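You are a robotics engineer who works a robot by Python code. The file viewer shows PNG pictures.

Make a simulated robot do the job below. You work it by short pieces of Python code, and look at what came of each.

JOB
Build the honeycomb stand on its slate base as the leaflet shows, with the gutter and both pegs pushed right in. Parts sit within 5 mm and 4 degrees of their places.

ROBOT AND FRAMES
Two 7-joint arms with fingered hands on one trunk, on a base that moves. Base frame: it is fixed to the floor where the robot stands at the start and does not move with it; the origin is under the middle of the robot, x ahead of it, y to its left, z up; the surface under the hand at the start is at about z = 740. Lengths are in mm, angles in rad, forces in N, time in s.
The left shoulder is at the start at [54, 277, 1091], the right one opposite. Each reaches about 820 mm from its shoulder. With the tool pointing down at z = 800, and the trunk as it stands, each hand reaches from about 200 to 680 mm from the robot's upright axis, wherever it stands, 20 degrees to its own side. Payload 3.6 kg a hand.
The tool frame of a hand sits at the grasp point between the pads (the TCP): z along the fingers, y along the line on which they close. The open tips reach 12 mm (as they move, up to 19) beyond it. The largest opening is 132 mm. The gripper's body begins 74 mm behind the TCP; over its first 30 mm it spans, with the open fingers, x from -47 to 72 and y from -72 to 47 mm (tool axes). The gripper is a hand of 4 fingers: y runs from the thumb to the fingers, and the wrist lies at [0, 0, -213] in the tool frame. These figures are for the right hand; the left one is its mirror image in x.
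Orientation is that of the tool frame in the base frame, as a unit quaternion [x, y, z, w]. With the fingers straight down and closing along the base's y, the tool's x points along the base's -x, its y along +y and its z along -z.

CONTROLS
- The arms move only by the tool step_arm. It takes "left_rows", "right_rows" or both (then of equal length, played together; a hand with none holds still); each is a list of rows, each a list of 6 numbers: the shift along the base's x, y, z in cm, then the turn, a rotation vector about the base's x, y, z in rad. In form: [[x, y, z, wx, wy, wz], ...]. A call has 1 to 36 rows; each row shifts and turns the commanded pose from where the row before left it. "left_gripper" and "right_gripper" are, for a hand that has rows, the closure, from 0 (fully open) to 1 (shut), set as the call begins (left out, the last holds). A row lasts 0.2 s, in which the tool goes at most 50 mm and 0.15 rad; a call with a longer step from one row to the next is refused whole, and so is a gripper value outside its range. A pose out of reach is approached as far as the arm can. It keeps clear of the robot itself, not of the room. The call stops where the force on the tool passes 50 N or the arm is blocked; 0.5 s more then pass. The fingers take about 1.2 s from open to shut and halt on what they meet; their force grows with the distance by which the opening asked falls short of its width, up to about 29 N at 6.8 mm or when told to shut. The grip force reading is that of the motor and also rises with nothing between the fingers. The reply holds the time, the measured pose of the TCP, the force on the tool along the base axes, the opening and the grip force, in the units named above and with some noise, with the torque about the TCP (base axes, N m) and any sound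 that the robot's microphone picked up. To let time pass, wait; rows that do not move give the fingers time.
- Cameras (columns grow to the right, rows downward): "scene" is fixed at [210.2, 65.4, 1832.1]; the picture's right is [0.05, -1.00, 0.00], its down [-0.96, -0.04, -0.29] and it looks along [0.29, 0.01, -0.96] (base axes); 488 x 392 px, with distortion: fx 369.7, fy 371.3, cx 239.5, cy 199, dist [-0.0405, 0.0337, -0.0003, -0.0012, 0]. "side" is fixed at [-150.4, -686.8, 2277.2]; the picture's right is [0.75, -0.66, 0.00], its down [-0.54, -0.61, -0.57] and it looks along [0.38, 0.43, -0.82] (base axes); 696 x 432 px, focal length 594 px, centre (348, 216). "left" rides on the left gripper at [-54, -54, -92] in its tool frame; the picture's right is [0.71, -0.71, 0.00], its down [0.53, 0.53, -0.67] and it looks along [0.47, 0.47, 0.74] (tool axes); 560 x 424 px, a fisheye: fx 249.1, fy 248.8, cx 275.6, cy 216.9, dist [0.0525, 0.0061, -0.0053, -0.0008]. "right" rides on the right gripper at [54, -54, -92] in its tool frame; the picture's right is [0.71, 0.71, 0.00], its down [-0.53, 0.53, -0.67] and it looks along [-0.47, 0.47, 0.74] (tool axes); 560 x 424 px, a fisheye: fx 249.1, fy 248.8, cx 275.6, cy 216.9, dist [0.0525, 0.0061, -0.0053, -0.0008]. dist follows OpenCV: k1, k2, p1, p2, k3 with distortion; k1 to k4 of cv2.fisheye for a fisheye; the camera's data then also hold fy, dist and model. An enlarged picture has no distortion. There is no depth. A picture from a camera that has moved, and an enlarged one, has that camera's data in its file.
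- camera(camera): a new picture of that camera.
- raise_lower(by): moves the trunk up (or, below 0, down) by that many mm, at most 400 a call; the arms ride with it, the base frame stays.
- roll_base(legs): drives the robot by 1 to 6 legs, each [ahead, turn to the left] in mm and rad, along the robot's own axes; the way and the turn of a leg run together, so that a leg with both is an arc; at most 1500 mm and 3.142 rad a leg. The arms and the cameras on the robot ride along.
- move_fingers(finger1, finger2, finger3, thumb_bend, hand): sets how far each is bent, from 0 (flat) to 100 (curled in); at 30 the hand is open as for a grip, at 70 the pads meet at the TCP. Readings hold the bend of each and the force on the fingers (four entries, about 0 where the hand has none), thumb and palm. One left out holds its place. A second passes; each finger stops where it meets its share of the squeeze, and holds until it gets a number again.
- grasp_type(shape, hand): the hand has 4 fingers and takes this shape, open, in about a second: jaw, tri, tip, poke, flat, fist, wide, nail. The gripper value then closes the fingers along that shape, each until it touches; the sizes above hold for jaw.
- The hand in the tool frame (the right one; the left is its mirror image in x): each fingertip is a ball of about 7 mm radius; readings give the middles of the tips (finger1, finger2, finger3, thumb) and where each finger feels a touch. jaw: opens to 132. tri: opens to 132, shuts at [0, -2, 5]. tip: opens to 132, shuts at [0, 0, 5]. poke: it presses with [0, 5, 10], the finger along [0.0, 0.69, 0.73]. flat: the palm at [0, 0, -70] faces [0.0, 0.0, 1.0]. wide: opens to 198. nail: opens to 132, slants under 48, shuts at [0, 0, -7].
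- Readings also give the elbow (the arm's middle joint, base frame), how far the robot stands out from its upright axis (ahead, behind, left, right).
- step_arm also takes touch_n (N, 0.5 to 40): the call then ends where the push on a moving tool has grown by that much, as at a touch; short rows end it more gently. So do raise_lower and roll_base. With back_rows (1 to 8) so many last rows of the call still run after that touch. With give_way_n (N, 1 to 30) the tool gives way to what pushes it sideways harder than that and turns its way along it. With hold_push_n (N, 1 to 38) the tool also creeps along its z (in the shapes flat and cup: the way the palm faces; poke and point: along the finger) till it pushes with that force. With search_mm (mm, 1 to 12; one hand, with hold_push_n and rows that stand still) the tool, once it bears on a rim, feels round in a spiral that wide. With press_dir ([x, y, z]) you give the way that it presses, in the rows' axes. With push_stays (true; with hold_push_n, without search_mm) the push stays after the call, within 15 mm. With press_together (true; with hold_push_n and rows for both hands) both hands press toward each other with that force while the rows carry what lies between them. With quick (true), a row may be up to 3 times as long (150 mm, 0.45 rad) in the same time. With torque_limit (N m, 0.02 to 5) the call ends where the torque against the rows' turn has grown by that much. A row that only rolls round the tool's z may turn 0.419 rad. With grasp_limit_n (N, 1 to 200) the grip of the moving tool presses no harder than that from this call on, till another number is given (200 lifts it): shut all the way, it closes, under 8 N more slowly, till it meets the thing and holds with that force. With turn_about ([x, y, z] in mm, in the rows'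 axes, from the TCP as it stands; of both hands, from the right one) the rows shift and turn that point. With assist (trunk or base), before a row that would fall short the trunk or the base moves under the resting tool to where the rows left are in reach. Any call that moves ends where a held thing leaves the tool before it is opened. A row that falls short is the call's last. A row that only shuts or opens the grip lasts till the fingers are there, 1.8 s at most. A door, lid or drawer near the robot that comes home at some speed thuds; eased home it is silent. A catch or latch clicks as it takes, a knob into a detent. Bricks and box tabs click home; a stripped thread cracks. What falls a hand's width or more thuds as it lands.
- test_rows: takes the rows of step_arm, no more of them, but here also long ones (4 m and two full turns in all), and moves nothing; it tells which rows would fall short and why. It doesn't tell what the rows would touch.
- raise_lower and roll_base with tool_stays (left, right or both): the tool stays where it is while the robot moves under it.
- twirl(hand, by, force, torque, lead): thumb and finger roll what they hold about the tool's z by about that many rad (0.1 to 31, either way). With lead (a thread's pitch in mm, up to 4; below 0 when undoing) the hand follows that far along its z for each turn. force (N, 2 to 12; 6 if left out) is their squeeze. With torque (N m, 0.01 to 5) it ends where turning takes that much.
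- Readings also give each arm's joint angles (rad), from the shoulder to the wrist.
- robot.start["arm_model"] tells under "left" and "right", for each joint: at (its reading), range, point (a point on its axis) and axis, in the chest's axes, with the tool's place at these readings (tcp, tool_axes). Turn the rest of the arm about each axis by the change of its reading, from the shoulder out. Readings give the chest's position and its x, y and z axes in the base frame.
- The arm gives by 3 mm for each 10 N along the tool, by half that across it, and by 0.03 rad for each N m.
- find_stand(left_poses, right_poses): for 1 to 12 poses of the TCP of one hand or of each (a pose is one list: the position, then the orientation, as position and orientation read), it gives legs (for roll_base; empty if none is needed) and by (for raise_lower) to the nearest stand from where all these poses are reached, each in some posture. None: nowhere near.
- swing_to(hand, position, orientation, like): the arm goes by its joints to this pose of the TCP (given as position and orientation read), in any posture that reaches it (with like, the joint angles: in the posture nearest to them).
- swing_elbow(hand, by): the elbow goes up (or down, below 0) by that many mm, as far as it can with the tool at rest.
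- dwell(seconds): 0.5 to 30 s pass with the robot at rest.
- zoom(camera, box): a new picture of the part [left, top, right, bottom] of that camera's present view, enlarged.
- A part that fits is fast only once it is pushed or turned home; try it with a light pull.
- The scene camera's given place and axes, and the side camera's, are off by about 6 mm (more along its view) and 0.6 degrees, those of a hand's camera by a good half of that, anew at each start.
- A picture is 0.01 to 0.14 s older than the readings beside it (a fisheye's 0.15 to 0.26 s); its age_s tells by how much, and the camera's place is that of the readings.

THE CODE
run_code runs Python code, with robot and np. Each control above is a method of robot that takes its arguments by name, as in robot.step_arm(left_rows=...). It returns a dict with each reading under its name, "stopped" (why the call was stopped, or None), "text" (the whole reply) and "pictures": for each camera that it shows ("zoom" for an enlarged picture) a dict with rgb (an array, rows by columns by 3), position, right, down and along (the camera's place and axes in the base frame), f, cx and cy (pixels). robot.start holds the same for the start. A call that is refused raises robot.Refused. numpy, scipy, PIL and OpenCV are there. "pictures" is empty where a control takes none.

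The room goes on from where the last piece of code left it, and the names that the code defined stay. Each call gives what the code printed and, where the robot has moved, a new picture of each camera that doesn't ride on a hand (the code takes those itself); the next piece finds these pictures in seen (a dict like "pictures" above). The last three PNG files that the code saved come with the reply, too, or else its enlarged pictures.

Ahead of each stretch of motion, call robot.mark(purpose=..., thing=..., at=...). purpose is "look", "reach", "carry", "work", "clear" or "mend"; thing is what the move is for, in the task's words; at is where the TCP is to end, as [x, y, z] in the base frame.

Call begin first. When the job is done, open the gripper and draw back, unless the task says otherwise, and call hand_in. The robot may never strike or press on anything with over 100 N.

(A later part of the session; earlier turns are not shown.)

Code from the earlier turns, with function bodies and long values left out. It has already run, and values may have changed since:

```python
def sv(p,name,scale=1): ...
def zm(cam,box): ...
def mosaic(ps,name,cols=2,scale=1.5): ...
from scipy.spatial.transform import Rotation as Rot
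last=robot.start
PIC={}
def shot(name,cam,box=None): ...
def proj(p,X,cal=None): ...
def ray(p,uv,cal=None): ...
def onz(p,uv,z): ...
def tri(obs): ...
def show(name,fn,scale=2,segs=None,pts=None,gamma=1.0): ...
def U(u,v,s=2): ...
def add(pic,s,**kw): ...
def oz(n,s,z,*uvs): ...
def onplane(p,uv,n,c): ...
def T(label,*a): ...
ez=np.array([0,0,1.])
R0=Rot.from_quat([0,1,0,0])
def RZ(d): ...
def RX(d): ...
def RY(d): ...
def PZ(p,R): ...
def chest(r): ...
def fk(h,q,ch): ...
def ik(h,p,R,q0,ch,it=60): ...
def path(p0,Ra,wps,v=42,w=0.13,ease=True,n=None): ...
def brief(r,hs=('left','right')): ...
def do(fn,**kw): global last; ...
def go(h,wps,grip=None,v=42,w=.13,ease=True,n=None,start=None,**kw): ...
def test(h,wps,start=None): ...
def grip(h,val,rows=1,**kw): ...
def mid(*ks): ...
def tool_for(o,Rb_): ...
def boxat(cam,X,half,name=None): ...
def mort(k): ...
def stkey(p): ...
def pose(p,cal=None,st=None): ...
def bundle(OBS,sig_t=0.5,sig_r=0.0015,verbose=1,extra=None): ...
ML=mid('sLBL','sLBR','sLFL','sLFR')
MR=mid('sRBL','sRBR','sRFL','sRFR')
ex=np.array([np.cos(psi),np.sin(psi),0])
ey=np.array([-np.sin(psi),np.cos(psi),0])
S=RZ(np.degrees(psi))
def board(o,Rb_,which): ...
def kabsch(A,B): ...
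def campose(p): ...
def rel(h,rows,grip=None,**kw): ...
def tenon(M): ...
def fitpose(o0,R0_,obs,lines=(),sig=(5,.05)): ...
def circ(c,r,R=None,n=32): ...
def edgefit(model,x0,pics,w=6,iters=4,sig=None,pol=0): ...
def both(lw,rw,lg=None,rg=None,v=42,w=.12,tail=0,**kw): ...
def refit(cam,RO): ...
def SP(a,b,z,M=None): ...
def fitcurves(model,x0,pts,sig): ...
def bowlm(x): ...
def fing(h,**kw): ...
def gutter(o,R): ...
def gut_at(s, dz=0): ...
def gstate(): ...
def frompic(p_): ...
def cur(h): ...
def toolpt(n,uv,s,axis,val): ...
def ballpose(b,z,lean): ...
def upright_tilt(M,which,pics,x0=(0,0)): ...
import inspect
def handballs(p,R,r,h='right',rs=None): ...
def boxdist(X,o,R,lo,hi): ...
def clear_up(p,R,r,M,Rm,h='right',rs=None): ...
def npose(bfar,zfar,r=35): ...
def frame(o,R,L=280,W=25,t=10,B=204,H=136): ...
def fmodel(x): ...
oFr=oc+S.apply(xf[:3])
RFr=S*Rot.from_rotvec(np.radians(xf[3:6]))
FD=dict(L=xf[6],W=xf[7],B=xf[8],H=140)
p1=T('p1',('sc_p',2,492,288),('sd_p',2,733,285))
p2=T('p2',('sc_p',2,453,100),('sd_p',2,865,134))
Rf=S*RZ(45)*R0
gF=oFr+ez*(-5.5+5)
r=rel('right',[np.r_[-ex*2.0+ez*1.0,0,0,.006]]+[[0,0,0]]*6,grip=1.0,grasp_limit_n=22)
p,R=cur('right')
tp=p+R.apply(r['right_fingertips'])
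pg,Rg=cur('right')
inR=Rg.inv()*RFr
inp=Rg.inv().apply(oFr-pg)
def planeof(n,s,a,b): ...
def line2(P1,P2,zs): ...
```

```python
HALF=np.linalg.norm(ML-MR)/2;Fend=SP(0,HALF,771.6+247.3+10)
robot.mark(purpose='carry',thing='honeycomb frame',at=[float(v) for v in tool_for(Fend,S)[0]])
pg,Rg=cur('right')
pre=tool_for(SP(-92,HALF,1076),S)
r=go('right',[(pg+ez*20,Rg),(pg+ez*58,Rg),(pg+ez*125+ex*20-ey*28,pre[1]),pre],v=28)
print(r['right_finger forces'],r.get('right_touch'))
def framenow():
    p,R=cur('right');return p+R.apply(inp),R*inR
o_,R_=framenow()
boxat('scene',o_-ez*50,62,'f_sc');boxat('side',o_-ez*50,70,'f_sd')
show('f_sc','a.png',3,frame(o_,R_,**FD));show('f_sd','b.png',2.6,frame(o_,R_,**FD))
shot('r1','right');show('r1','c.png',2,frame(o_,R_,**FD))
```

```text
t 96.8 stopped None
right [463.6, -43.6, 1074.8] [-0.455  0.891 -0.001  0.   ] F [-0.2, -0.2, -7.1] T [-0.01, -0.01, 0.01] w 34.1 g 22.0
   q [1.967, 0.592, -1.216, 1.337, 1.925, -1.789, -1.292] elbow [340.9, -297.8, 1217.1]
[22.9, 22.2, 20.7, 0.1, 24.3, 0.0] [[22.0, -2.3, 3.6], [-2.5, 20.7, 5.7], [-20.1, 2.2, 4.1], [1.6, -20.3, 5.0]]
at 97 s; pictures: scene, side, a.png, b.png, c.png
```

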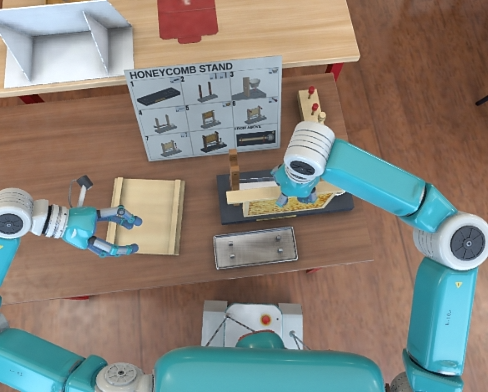

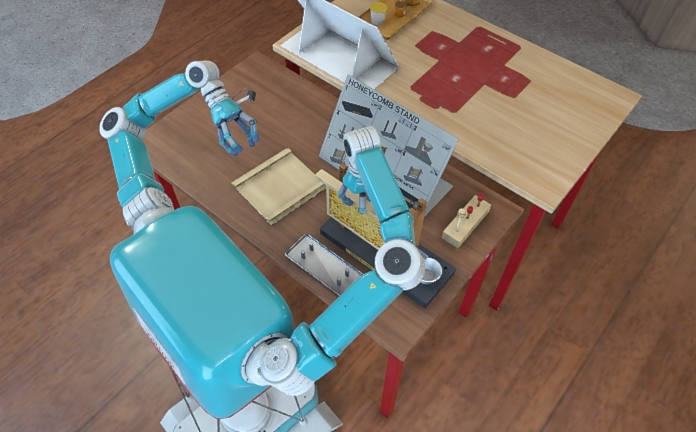

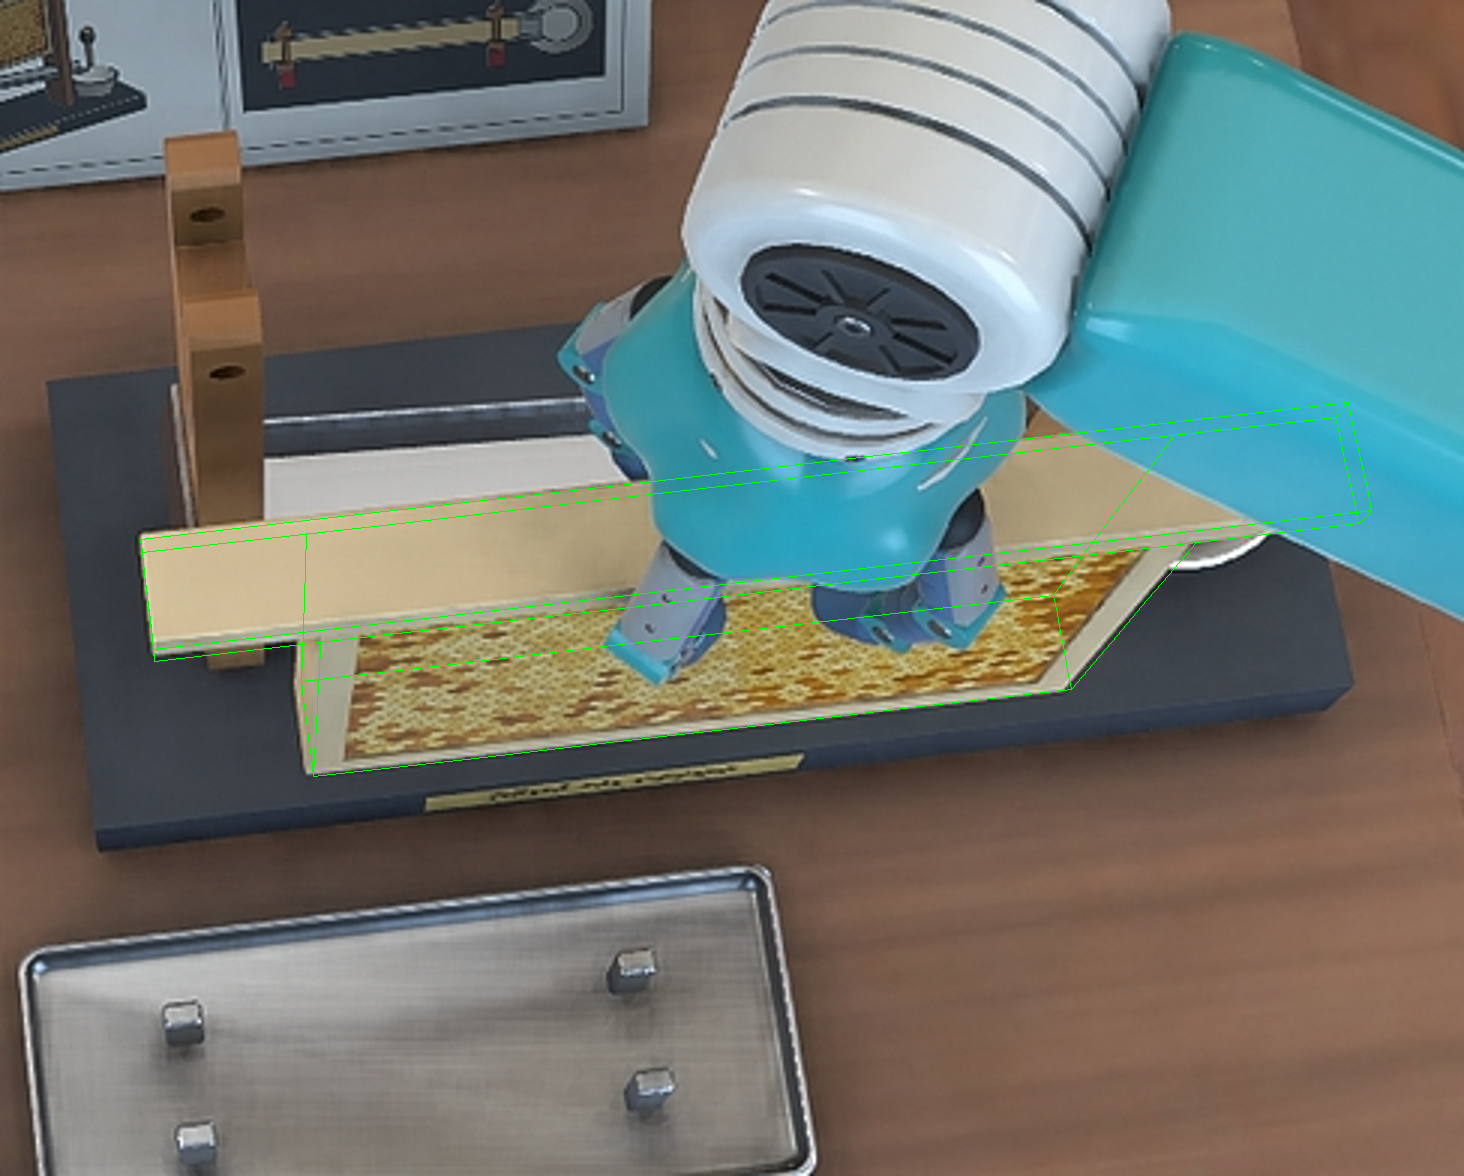

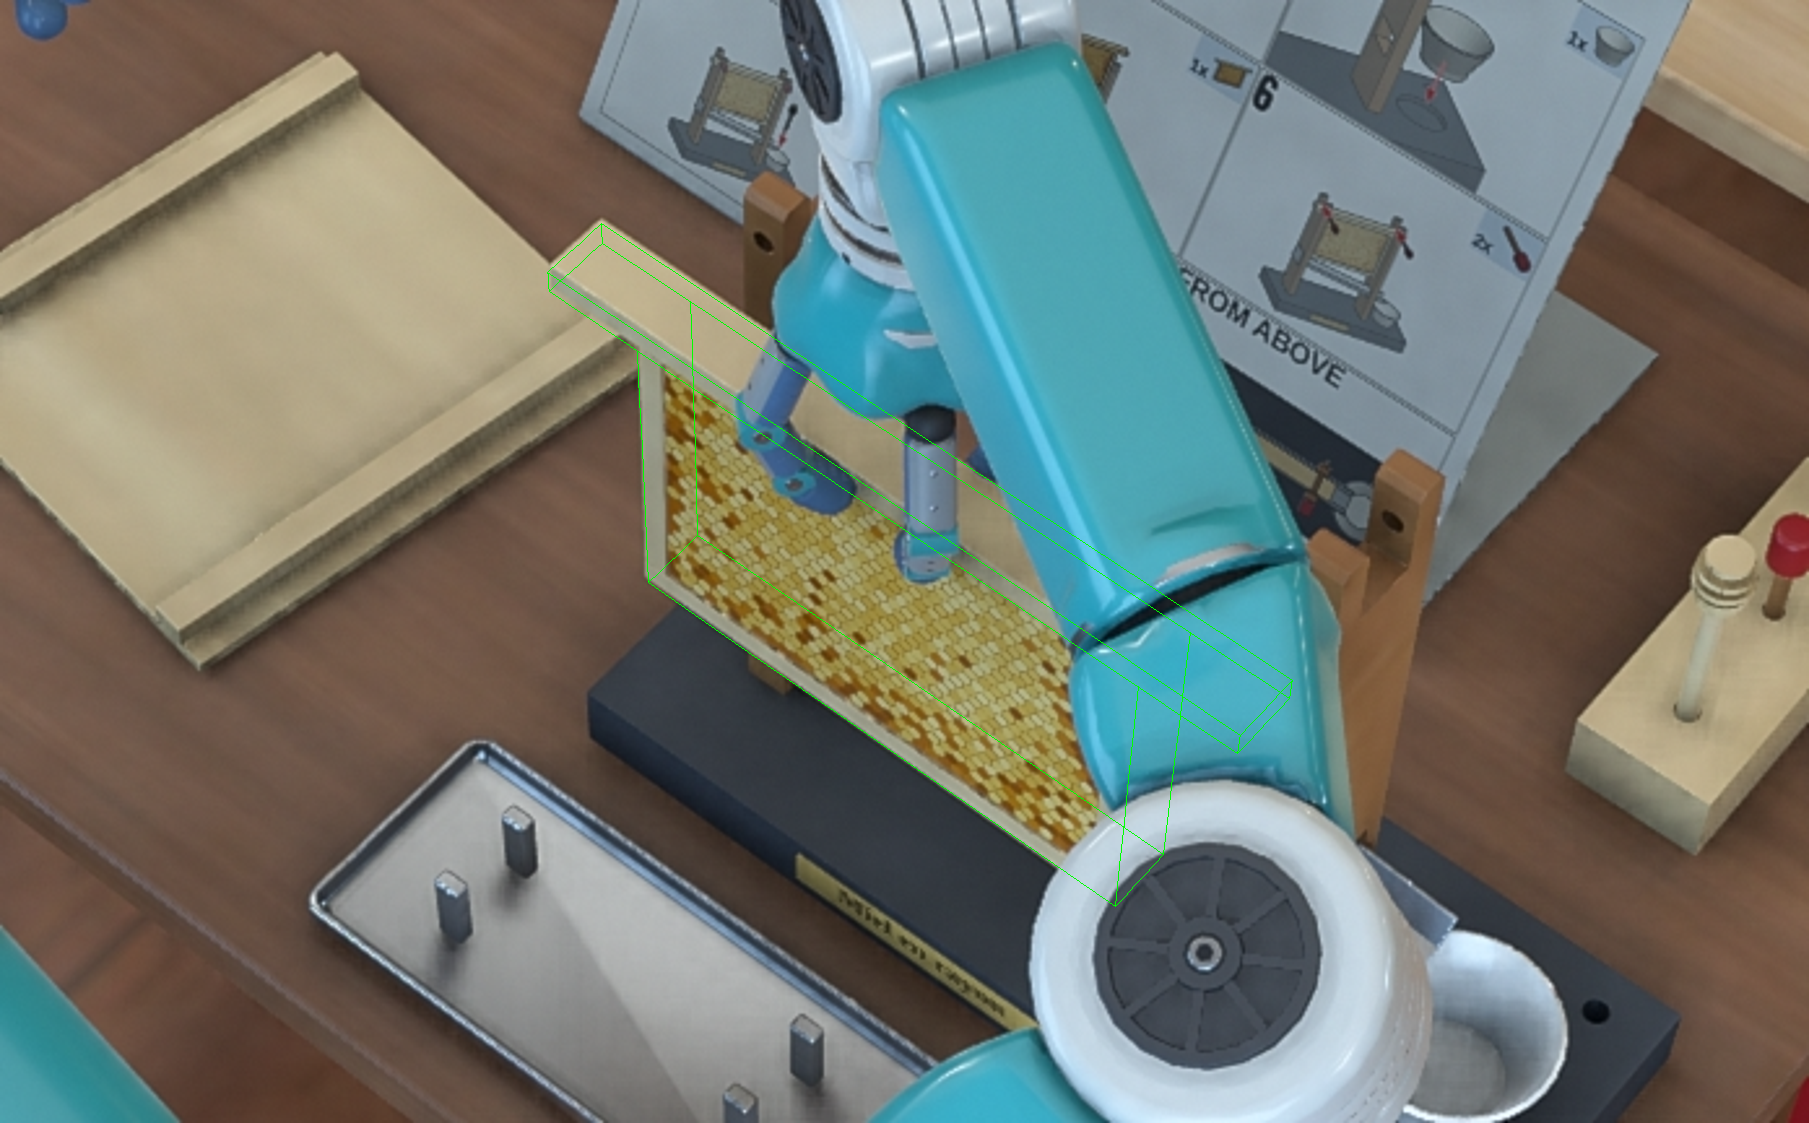

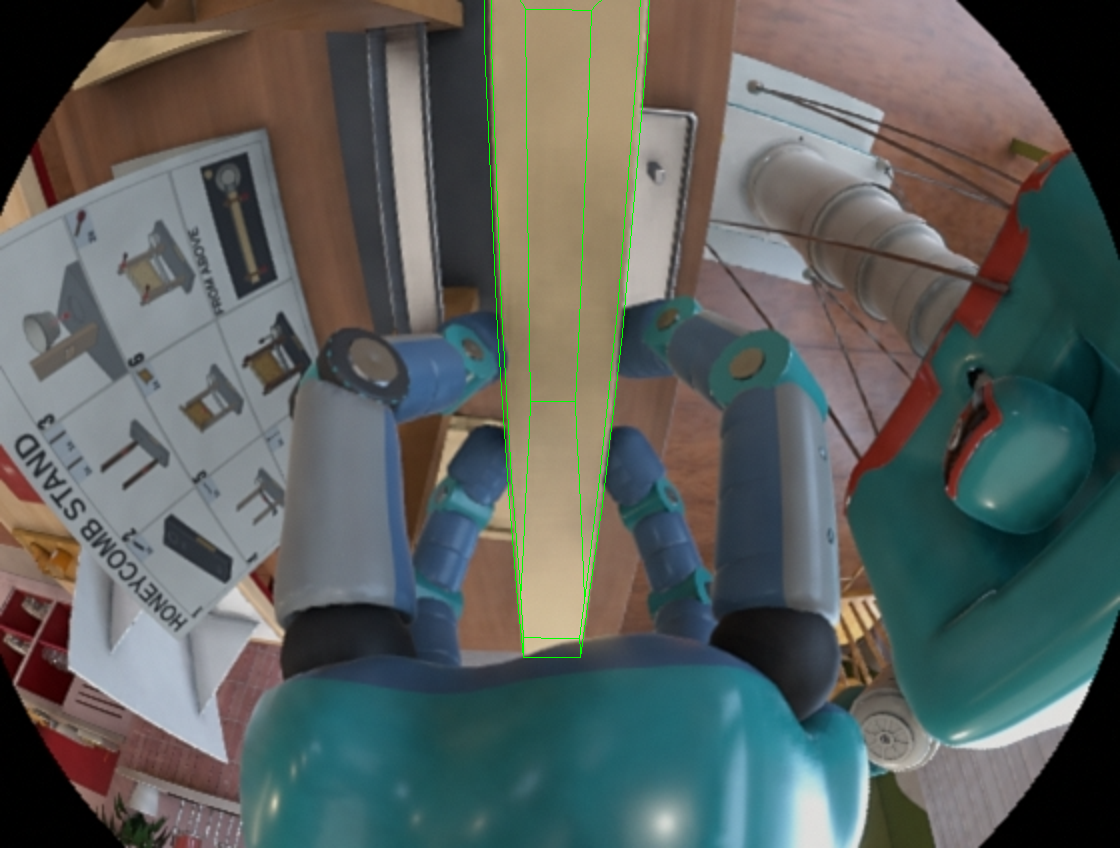

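```python
def basepose(r=None):
    return np.array((r or last)['robot x, y, heading'],float)
def after(b,leg):
    d,a=leg;l=np.array([d*np.sinc(a/np.pi),d*(1-np.cos(a))/a if a else 0]);c,s=np.cos(b[2]),np.sin(b[2])
    return np.array([b[0]+c*l[0]-s*l[1],b[1]+s*l[0]+c*l[1],b[2]+a])
def asif(pose,bnew,bnow=None):
    bnow=basepose() if bnow is None else bnow
    D=Rot.from_rotvec([0,0,bnow[2]-bnew[2]]);return (D.apply(np.asarray(pose[0])-[bnew[0],bnew[1],0])+[bnow[0],bnow[1],0],D*pose[1])
b0=basepose();leg=[145,.28];bF=after(b0,leg);print(b0,bF)
pc=cur('right')
wps=[asif(pc,after(b0,[145*t,.28*t])) for t in(.33,.66,1)]+[asif(tool_for(SP(0,HALF,1076),S),bF),asif(tool_for(Fend,S),bF)]
test('right',wps)
def tilted(a,az,roll=45):
    """tool down, wrist leaning by a degrees toward the robot turned az degrees to the right"""
    u=-ex*np.cos(np.radians(az))-ey*np.sin(np.radians(az));return Rot.from_rotvec(np.cross(ez,u)*np.radians(a))*S*RZ(roll)*R0
for nm,P,a_,az in(('p1',p1,8,80),('p2',p2,17,25)):
    Rp=tilted(a_,az);print(nm)
    test('right',wps+[asif((SP(0,HALF,1100),Rf),bF),asif((SP(150,0,1080),Rp),bF),asif((P+ez*80,Rp),bF),asif((P-ez*7,Rp),bF)])
```

```text
[5.5   0.6   0.002] [148.572  21.054   0.282]
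every row is in reach
right fingertips at the last pose, as now bent (base frame): [[361.0, -176.0, 1025.0], [365.0, -142.0, 1025.0], [398.0, -147.0, 1026.0], [394.0, -179.0, 1025.0]]
p1
every row is in reach
right fingertips at the last pose, as now bent (base frame): [[583.0, -366.0, 816.0], [587.0, -332.0, 820.0], [620.0, -338.0, 822.0], [615.0, -369.0, 817.0]]
p2
every row is in reach
right fingertips at the last pose, as now bent (base frame): [[645.0, -373.0, 812.0], [648.0, -340.0, 816.0], [680.0, -345.0, 826.0], [676.0, -376.0, 821.0]]
at 97 s; pictures: scene, side
```

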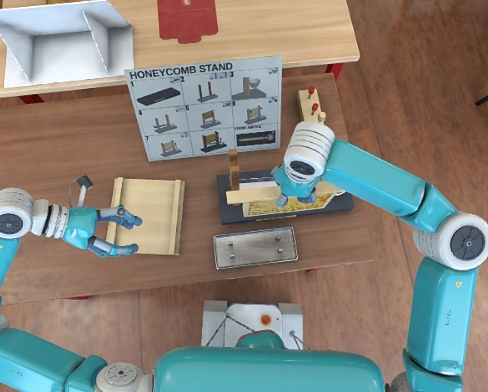

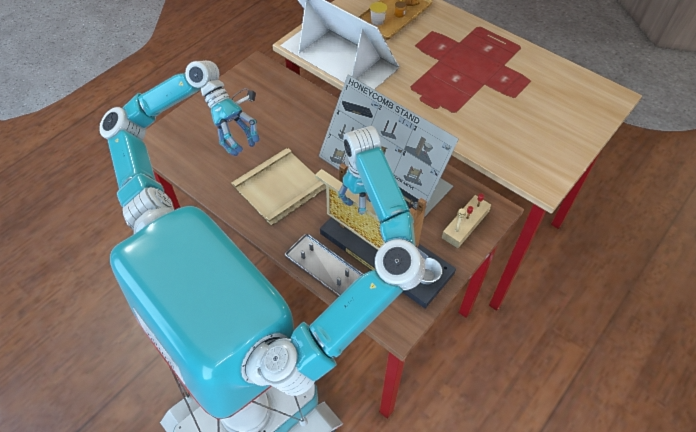

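```python
r=do('roll_base',legs=[[145,.28]],tool_stays='right');brief(r);print(r['robot x, y, heading'],r['chest position'],r['chest axes'],r['right_finger forces'])
print(r['text'][:400])
o_,R_=framenow();print(S.inv().apply(o_-MR),np.degrees((S.inv()*R_).as_rotvec()))
boxat('scene',o_-ez*50,62,'f_sc');boxat('side',o_-ez*50,70,'f_sd')
show('f_sc','a.png',3,frame(o_,R_,**FD));show('f_sd','b.png',2.6,frame(o_,R_,**FD))
shot('r1','right');show('r1','c.png',2,frame(o_,R_,**FD)+board(MR,S,'A')+board(ML,S,'B'))
```

```text
t 100.9 stopped None
left [394.6, 395.1, 1088.6] [-0.43   0.778 -0.44  -0.127] F [-0.1, 0.0, 0.0] T [0.01, -0.02, 0.03] w 55.9 g 0.0
   q [0.541, 1.454, 0.079, 1.906, -0.658, 1.529, -0.08] elbow [110.7, 600.4, 1064.1]
right [459.8, -45.4, 1075.0] [-0.455  0.891  0.001 -0.001] F [0.0, 0.2, -7.1] T [-0.03, -0.02, 0.04] w 34.1 g 22.2
   q [1.976, 1.031, -1.091, 2.166, 2.206, -1.665, -0.585] elbow [537.5, -319.5, 1244.4]
[142.5, 5.2, 0.28] [157.3, 10.5, 1072.0] [[0.9588, 0.2768, -0.0638], [-0.2774, 0.9608, 0.0002], [0.0614, 0.0175, 0.998]] [22.9, 22.8, 21.6, 0.1, 24.3, 0.0]
time: 100.9
left_position: [394.6, 395.1, 1088.6]
left_orientation: [-0.43, 0.778, -0.44, -0.127]
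left_wrist_force: [-0.1, 0.0, 0.0]
left_wrist_torque: [0.01, -0.02, 0.03]
left_gripper_width: 55.9
left_finger_force: 0.0
left_shape: jaw
left_bend: [53.0, 53.0, 53.0, 53.0]
left_finger forces: [0.1, 0.0, 0.1, 0.0, 0.0, 0.0]
left_fingertips: [[-33.9, 0.3, 5.5], [0.3, 34.8, 5.0], [35.4, -0.1, 6.0], [0.
[-95.762 116.615 304.297] [ 0.128  0.154 -0.147]
at 101 s; pictures: scene, side, a.png, b.png, c.png
```

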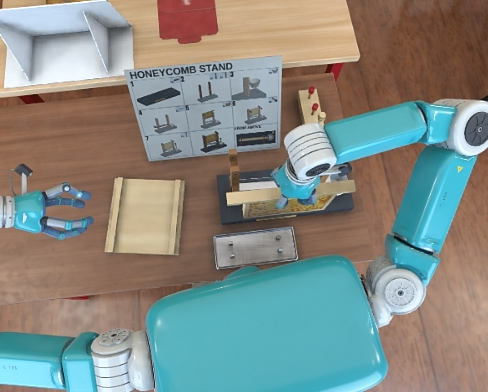

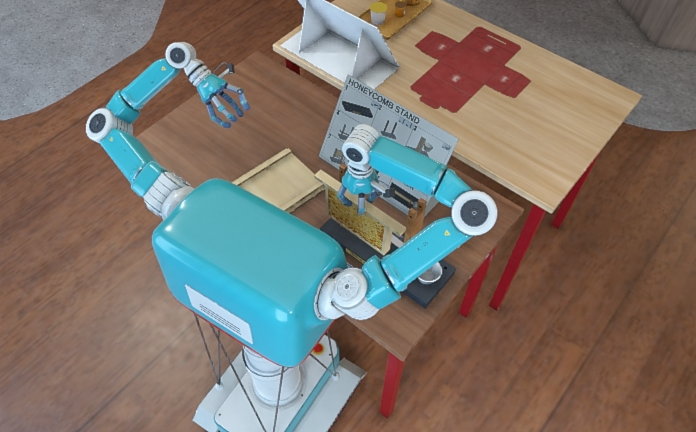

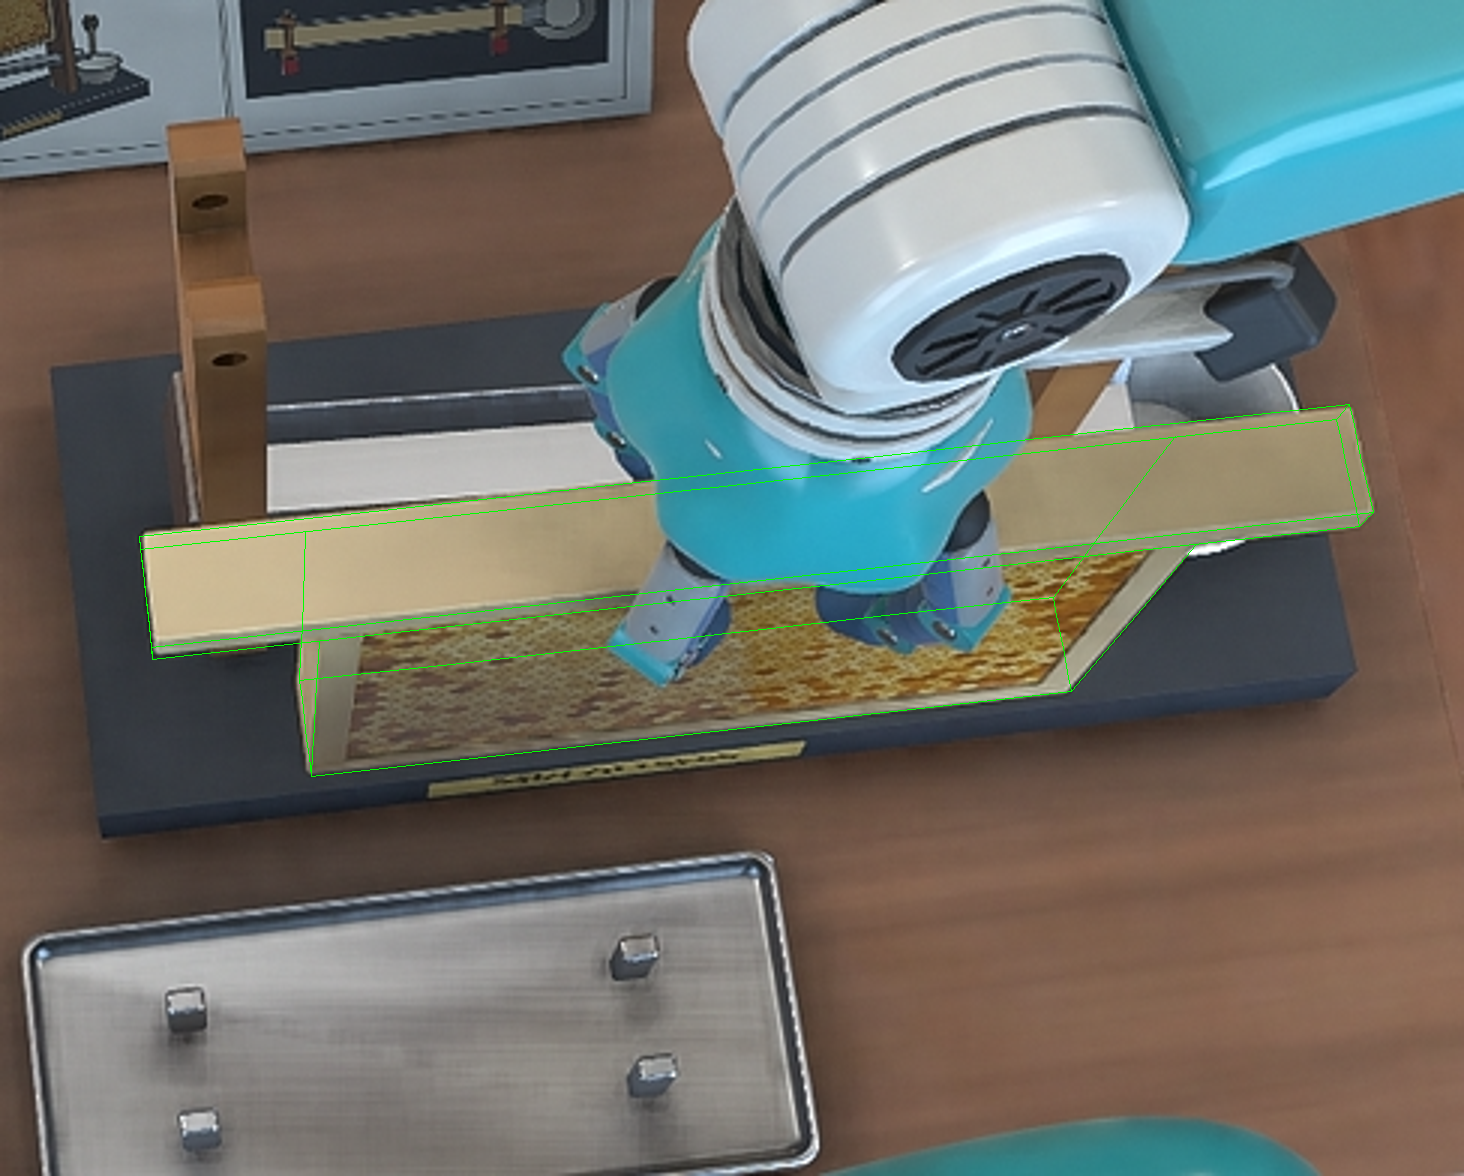

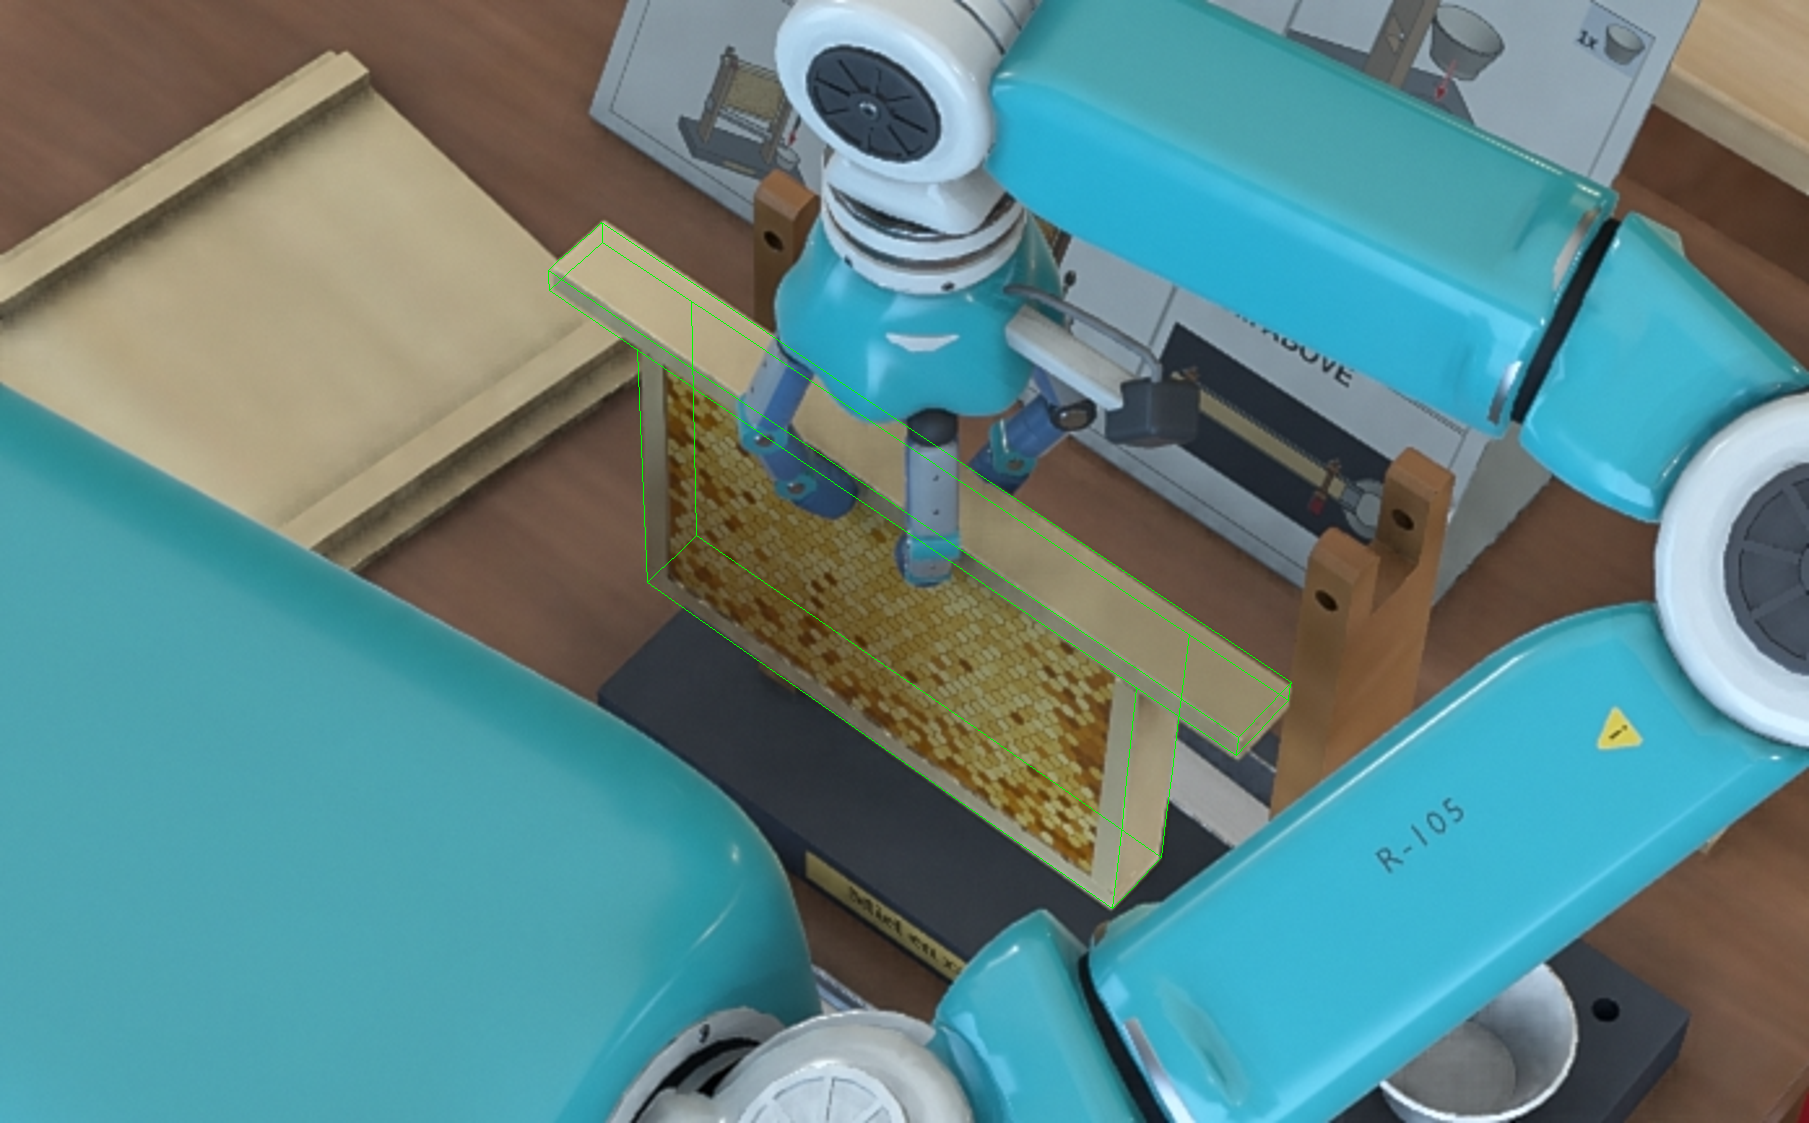

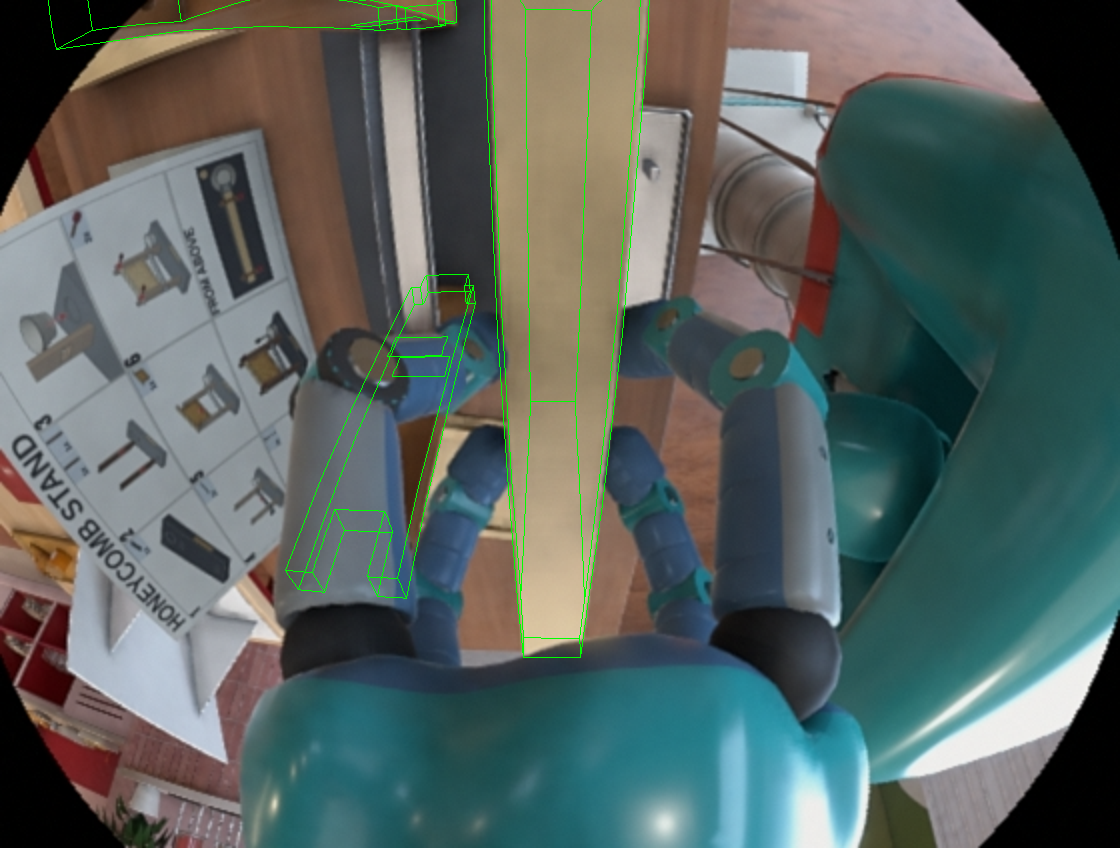

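```python
def fitframe(o_,R_,pics,w=3):
    def m(x):
        o=o_+S.apply(x[:3]);R=S*Rot.from_rotvec(np.radians(x[3:6]))*S.inv()*R_;L,W,B=279.7,x[6],x[7]
        l=[np.linspace((W/2,-L/2+4,0),(W/2,-70,0),16),np.linspace((W/2,60,0),(W/2,L/2-4,0),16),np.linspace((-W/2,-L/2+4,-10),(-W/2,-B/2-4,-10),8),np.linspace((-W/2,L/2-4,-10),(-W/2,B/2+4,-10),8),
           np.linspace((-W/2+2,L/2,0),(W/2-2,L/2,0),10),np.linspace((-W/2,B/2,-20),(-W/2,B/2,-125),10),np.linspace((-W/2,-B/2,-20),(-W/2,-B/2,-125),10),np.linspace((-W/2+2,-L/2,0),(W/2-2,-L/2,0),10),np.linspace((-W/2,-90,-140),(-W/2,90,-140),16)]
        return [o+R.apply(k) for k in l]
    x=edgefit(m,[0,0,0,0,0,0,25.5,203.4],pics,w=w,sig=np.array([2,2,2,.5,.5,.5,.5,1]))
    o=o_+S.apply(x[:3]);R=S*Rot.from_rotvec(np.radians(x[3:6]))*S.inv()*R_
    print('frame in S',S.inv().apply(o-Fend).round(1),np.degrees((S.inv()*R).as_rotvec()).round(2));return o,R
o2,R2=fitframe(o_,R_,['f_sc','f_sd'])
p,R=cur('right');inR=R.inv()*R2;inp=R.inv().apply(o2-p)
r=go('right',[tool_for(SP(-50,HALF,1075),S),tool_for(SP(0,HALF,1073),S)],v=15)
o_,R_=framenow();print(S.inv().apply(o_-Fend),np.degrees((S.inv()*R_).as_rotvec()))
boxat('scene',o_-ez*40,62,'f_sc');boxat('side',o_-ez*50,70,'f_sd')
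segs=frame(o_,R_,**FD)+board(MR,S,'A')+board(ML,S,'B')
show('f_sc','a.png',3,segs);show('f_sd','b.png',2.6,segs)
shot('r1','right');show('r1','c.png',2,segs)
```

```text
edgefit [  0.42  -0.7   -0.35   0.72  -0.02  -0.09  26.2  203.2 ] n 200 med 0.24
frame in S [-95.3   1.   46.7] [ 0.85  0.14 -0.23]
t 103.0 stopped None
right [555.8, -32.1, 1073.0] [-0.454  0.891 -0.008 -0.003] F [-0.9, 0.2, -7.6] T [0.01, -0.01, 0.02] w 34.1 g 21.6
   q [1.895, 0.99, -1.157, 1.88, 2.046, -1.766, -0.862] elbow [550.1, -309.3, 1228.9]
[ 0.943 -1.471 42.978] [-0.365 -0.135 -0.078]
at 103 s; pictures: scene, side, a.png, b.png, c.png
```

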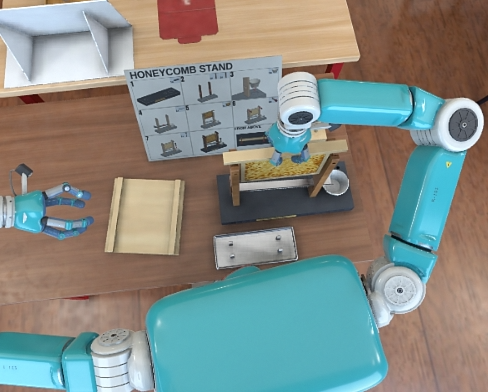

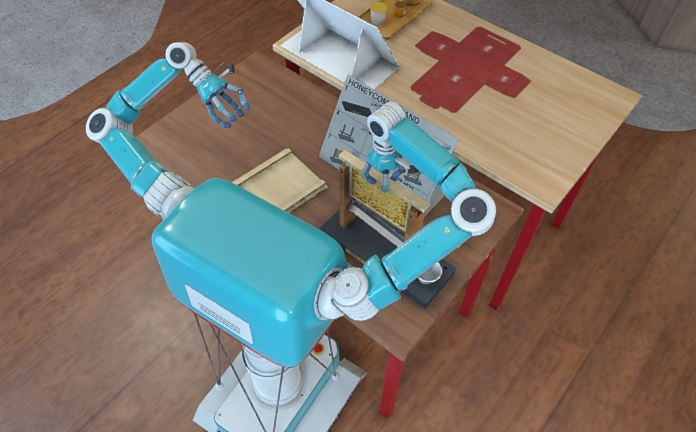

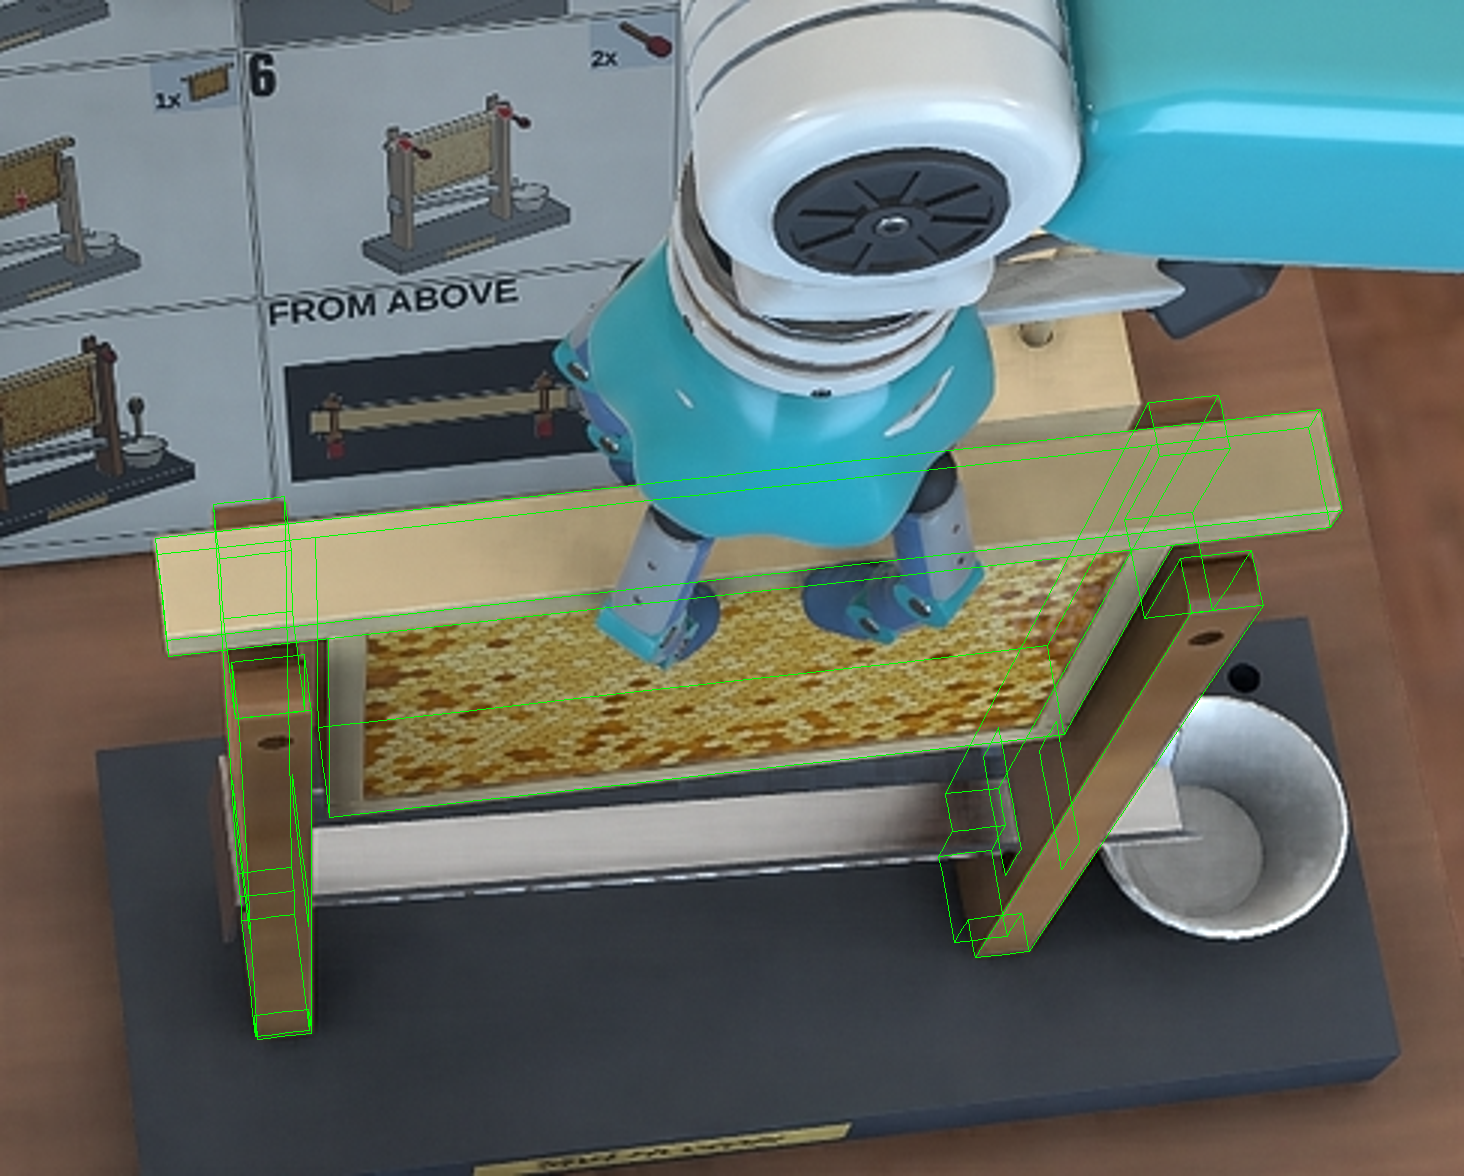

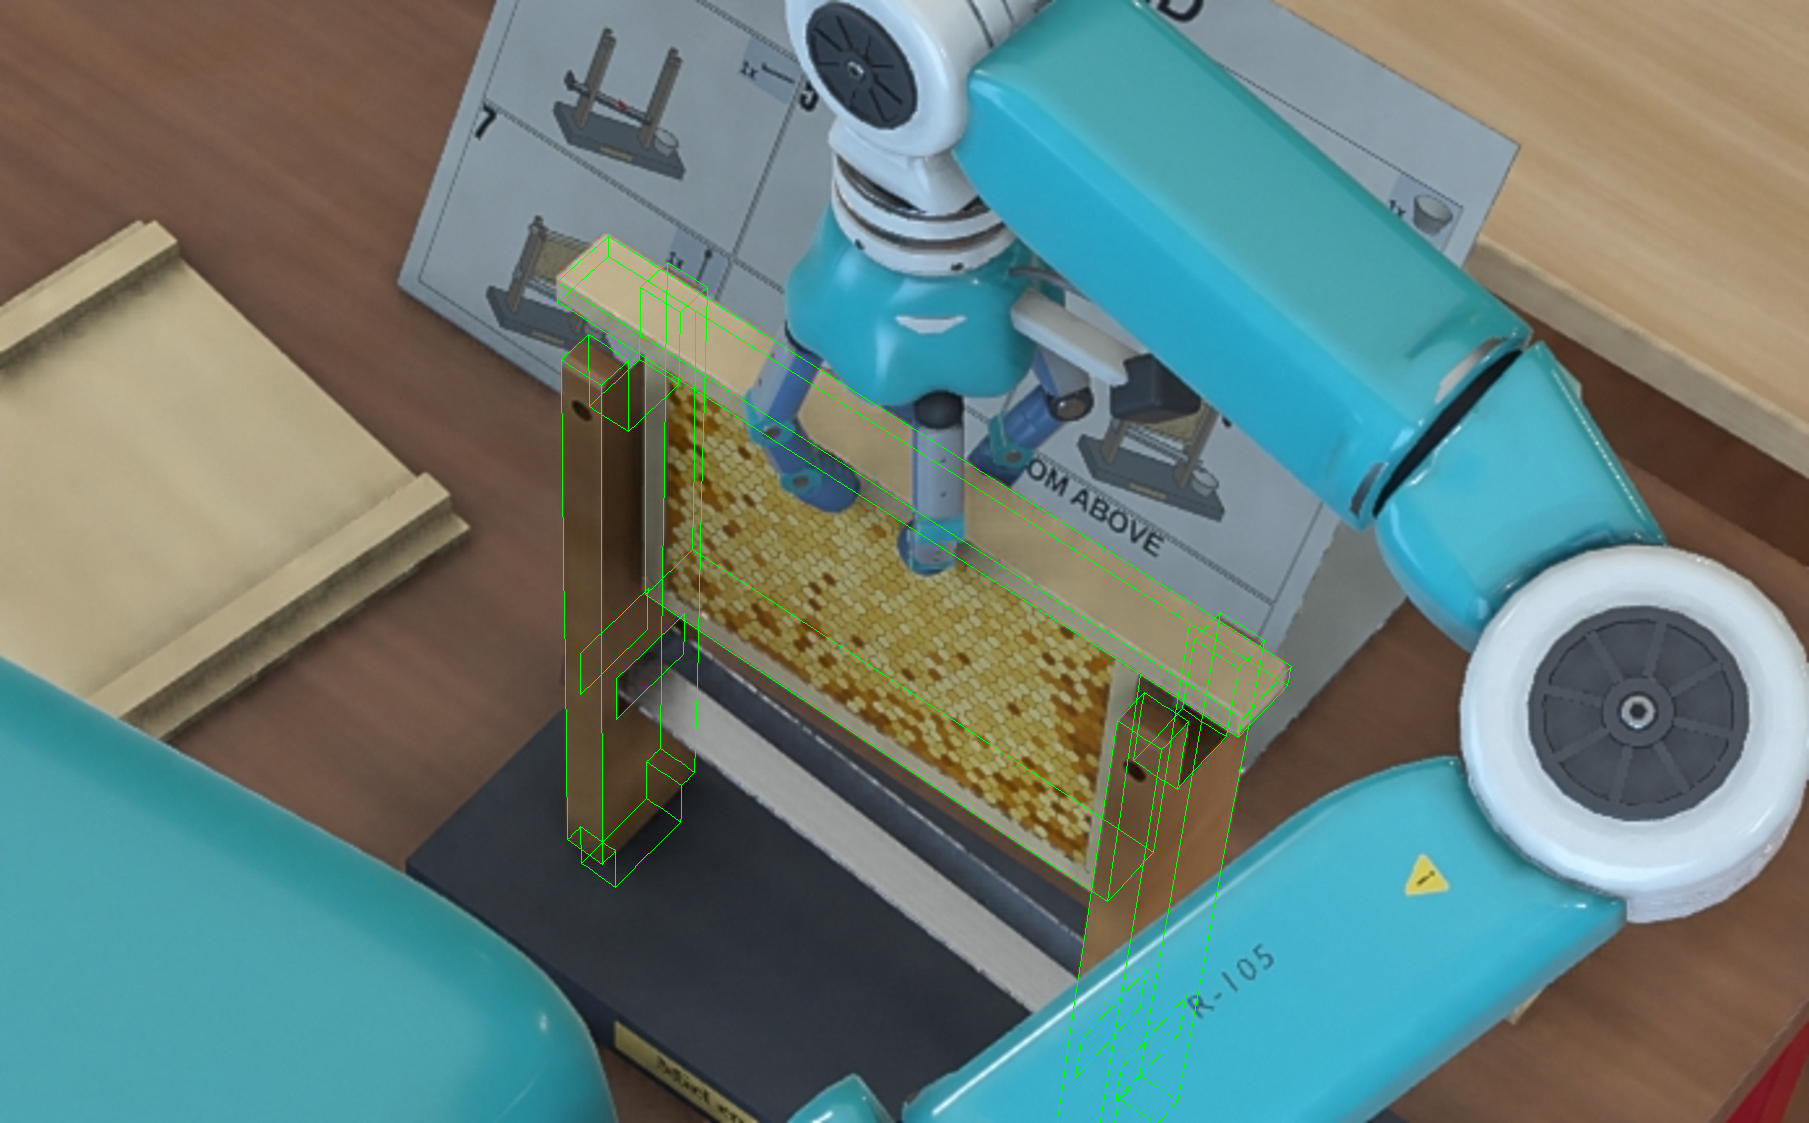

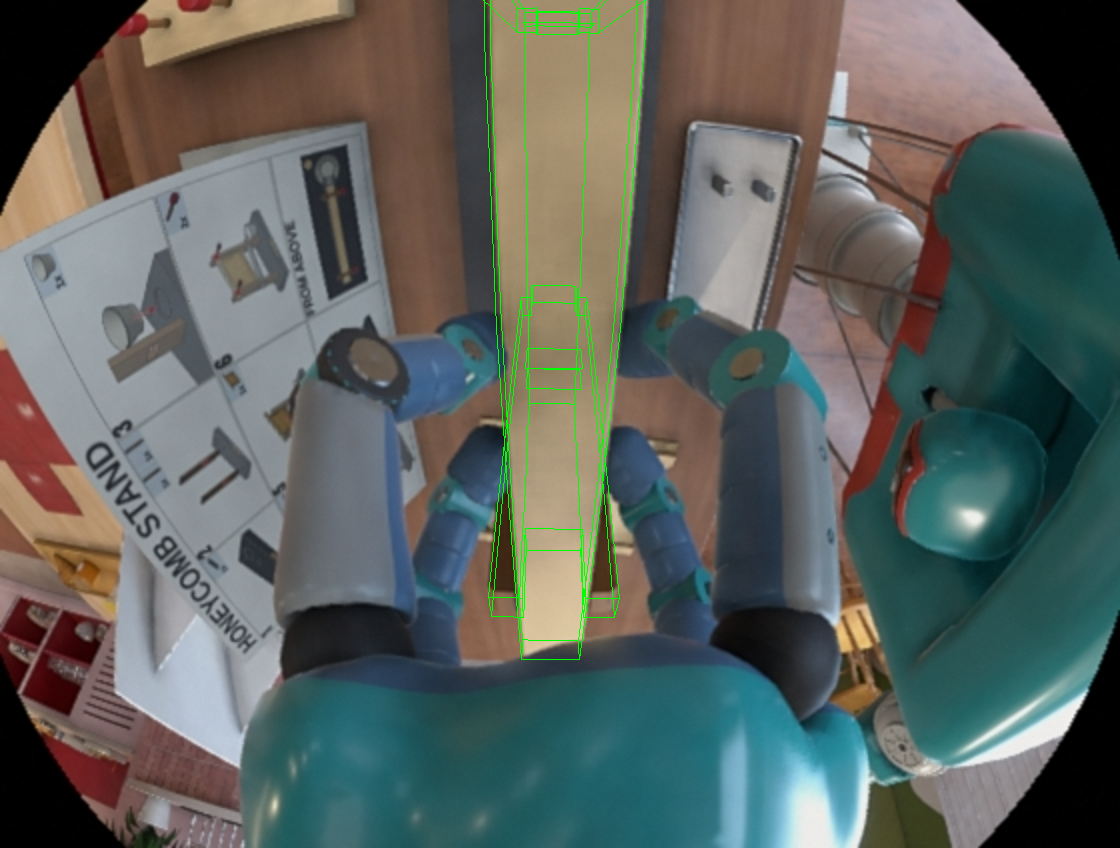

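```python
o2,R2=fitframe(o_,R_,['f_sc','f_sd'])
for nm,M in(('L',ML),('R',MR)):
    boxat('scene',M+ez*285,17,'n%s_sc'%nm);boxat('side',M+ez*285,19,'n%s_sd'%nm)
FD['W']=25.5
segs=frame(o2,R2,**FD)+board(MR,S,'A')+board(ML,S,'B')
mosaic([show(n,None,1.4,segs) for n in('nL_sc','nL_sd','nR_sc','nR_sd')],'a.png',2,1)
mosaic([show(n,None,1.4) for n in('nL_sc','nL_sd','nR_sc','nR_sd')],'b.png',2,1)
shot('rz','right',[230,250,325,345]);show('rz','c.png',2)
```

```text
edgefit [ -0.5    0.47   1.47   0.2    0.23  -0.02  26.16 203.05] n 193 med 0.25
frame in S [ 0.4 -1.  44.5] [-0.16  0.09 -0.09]
at 103 s; pictures: a.png, b.png, c.png
```

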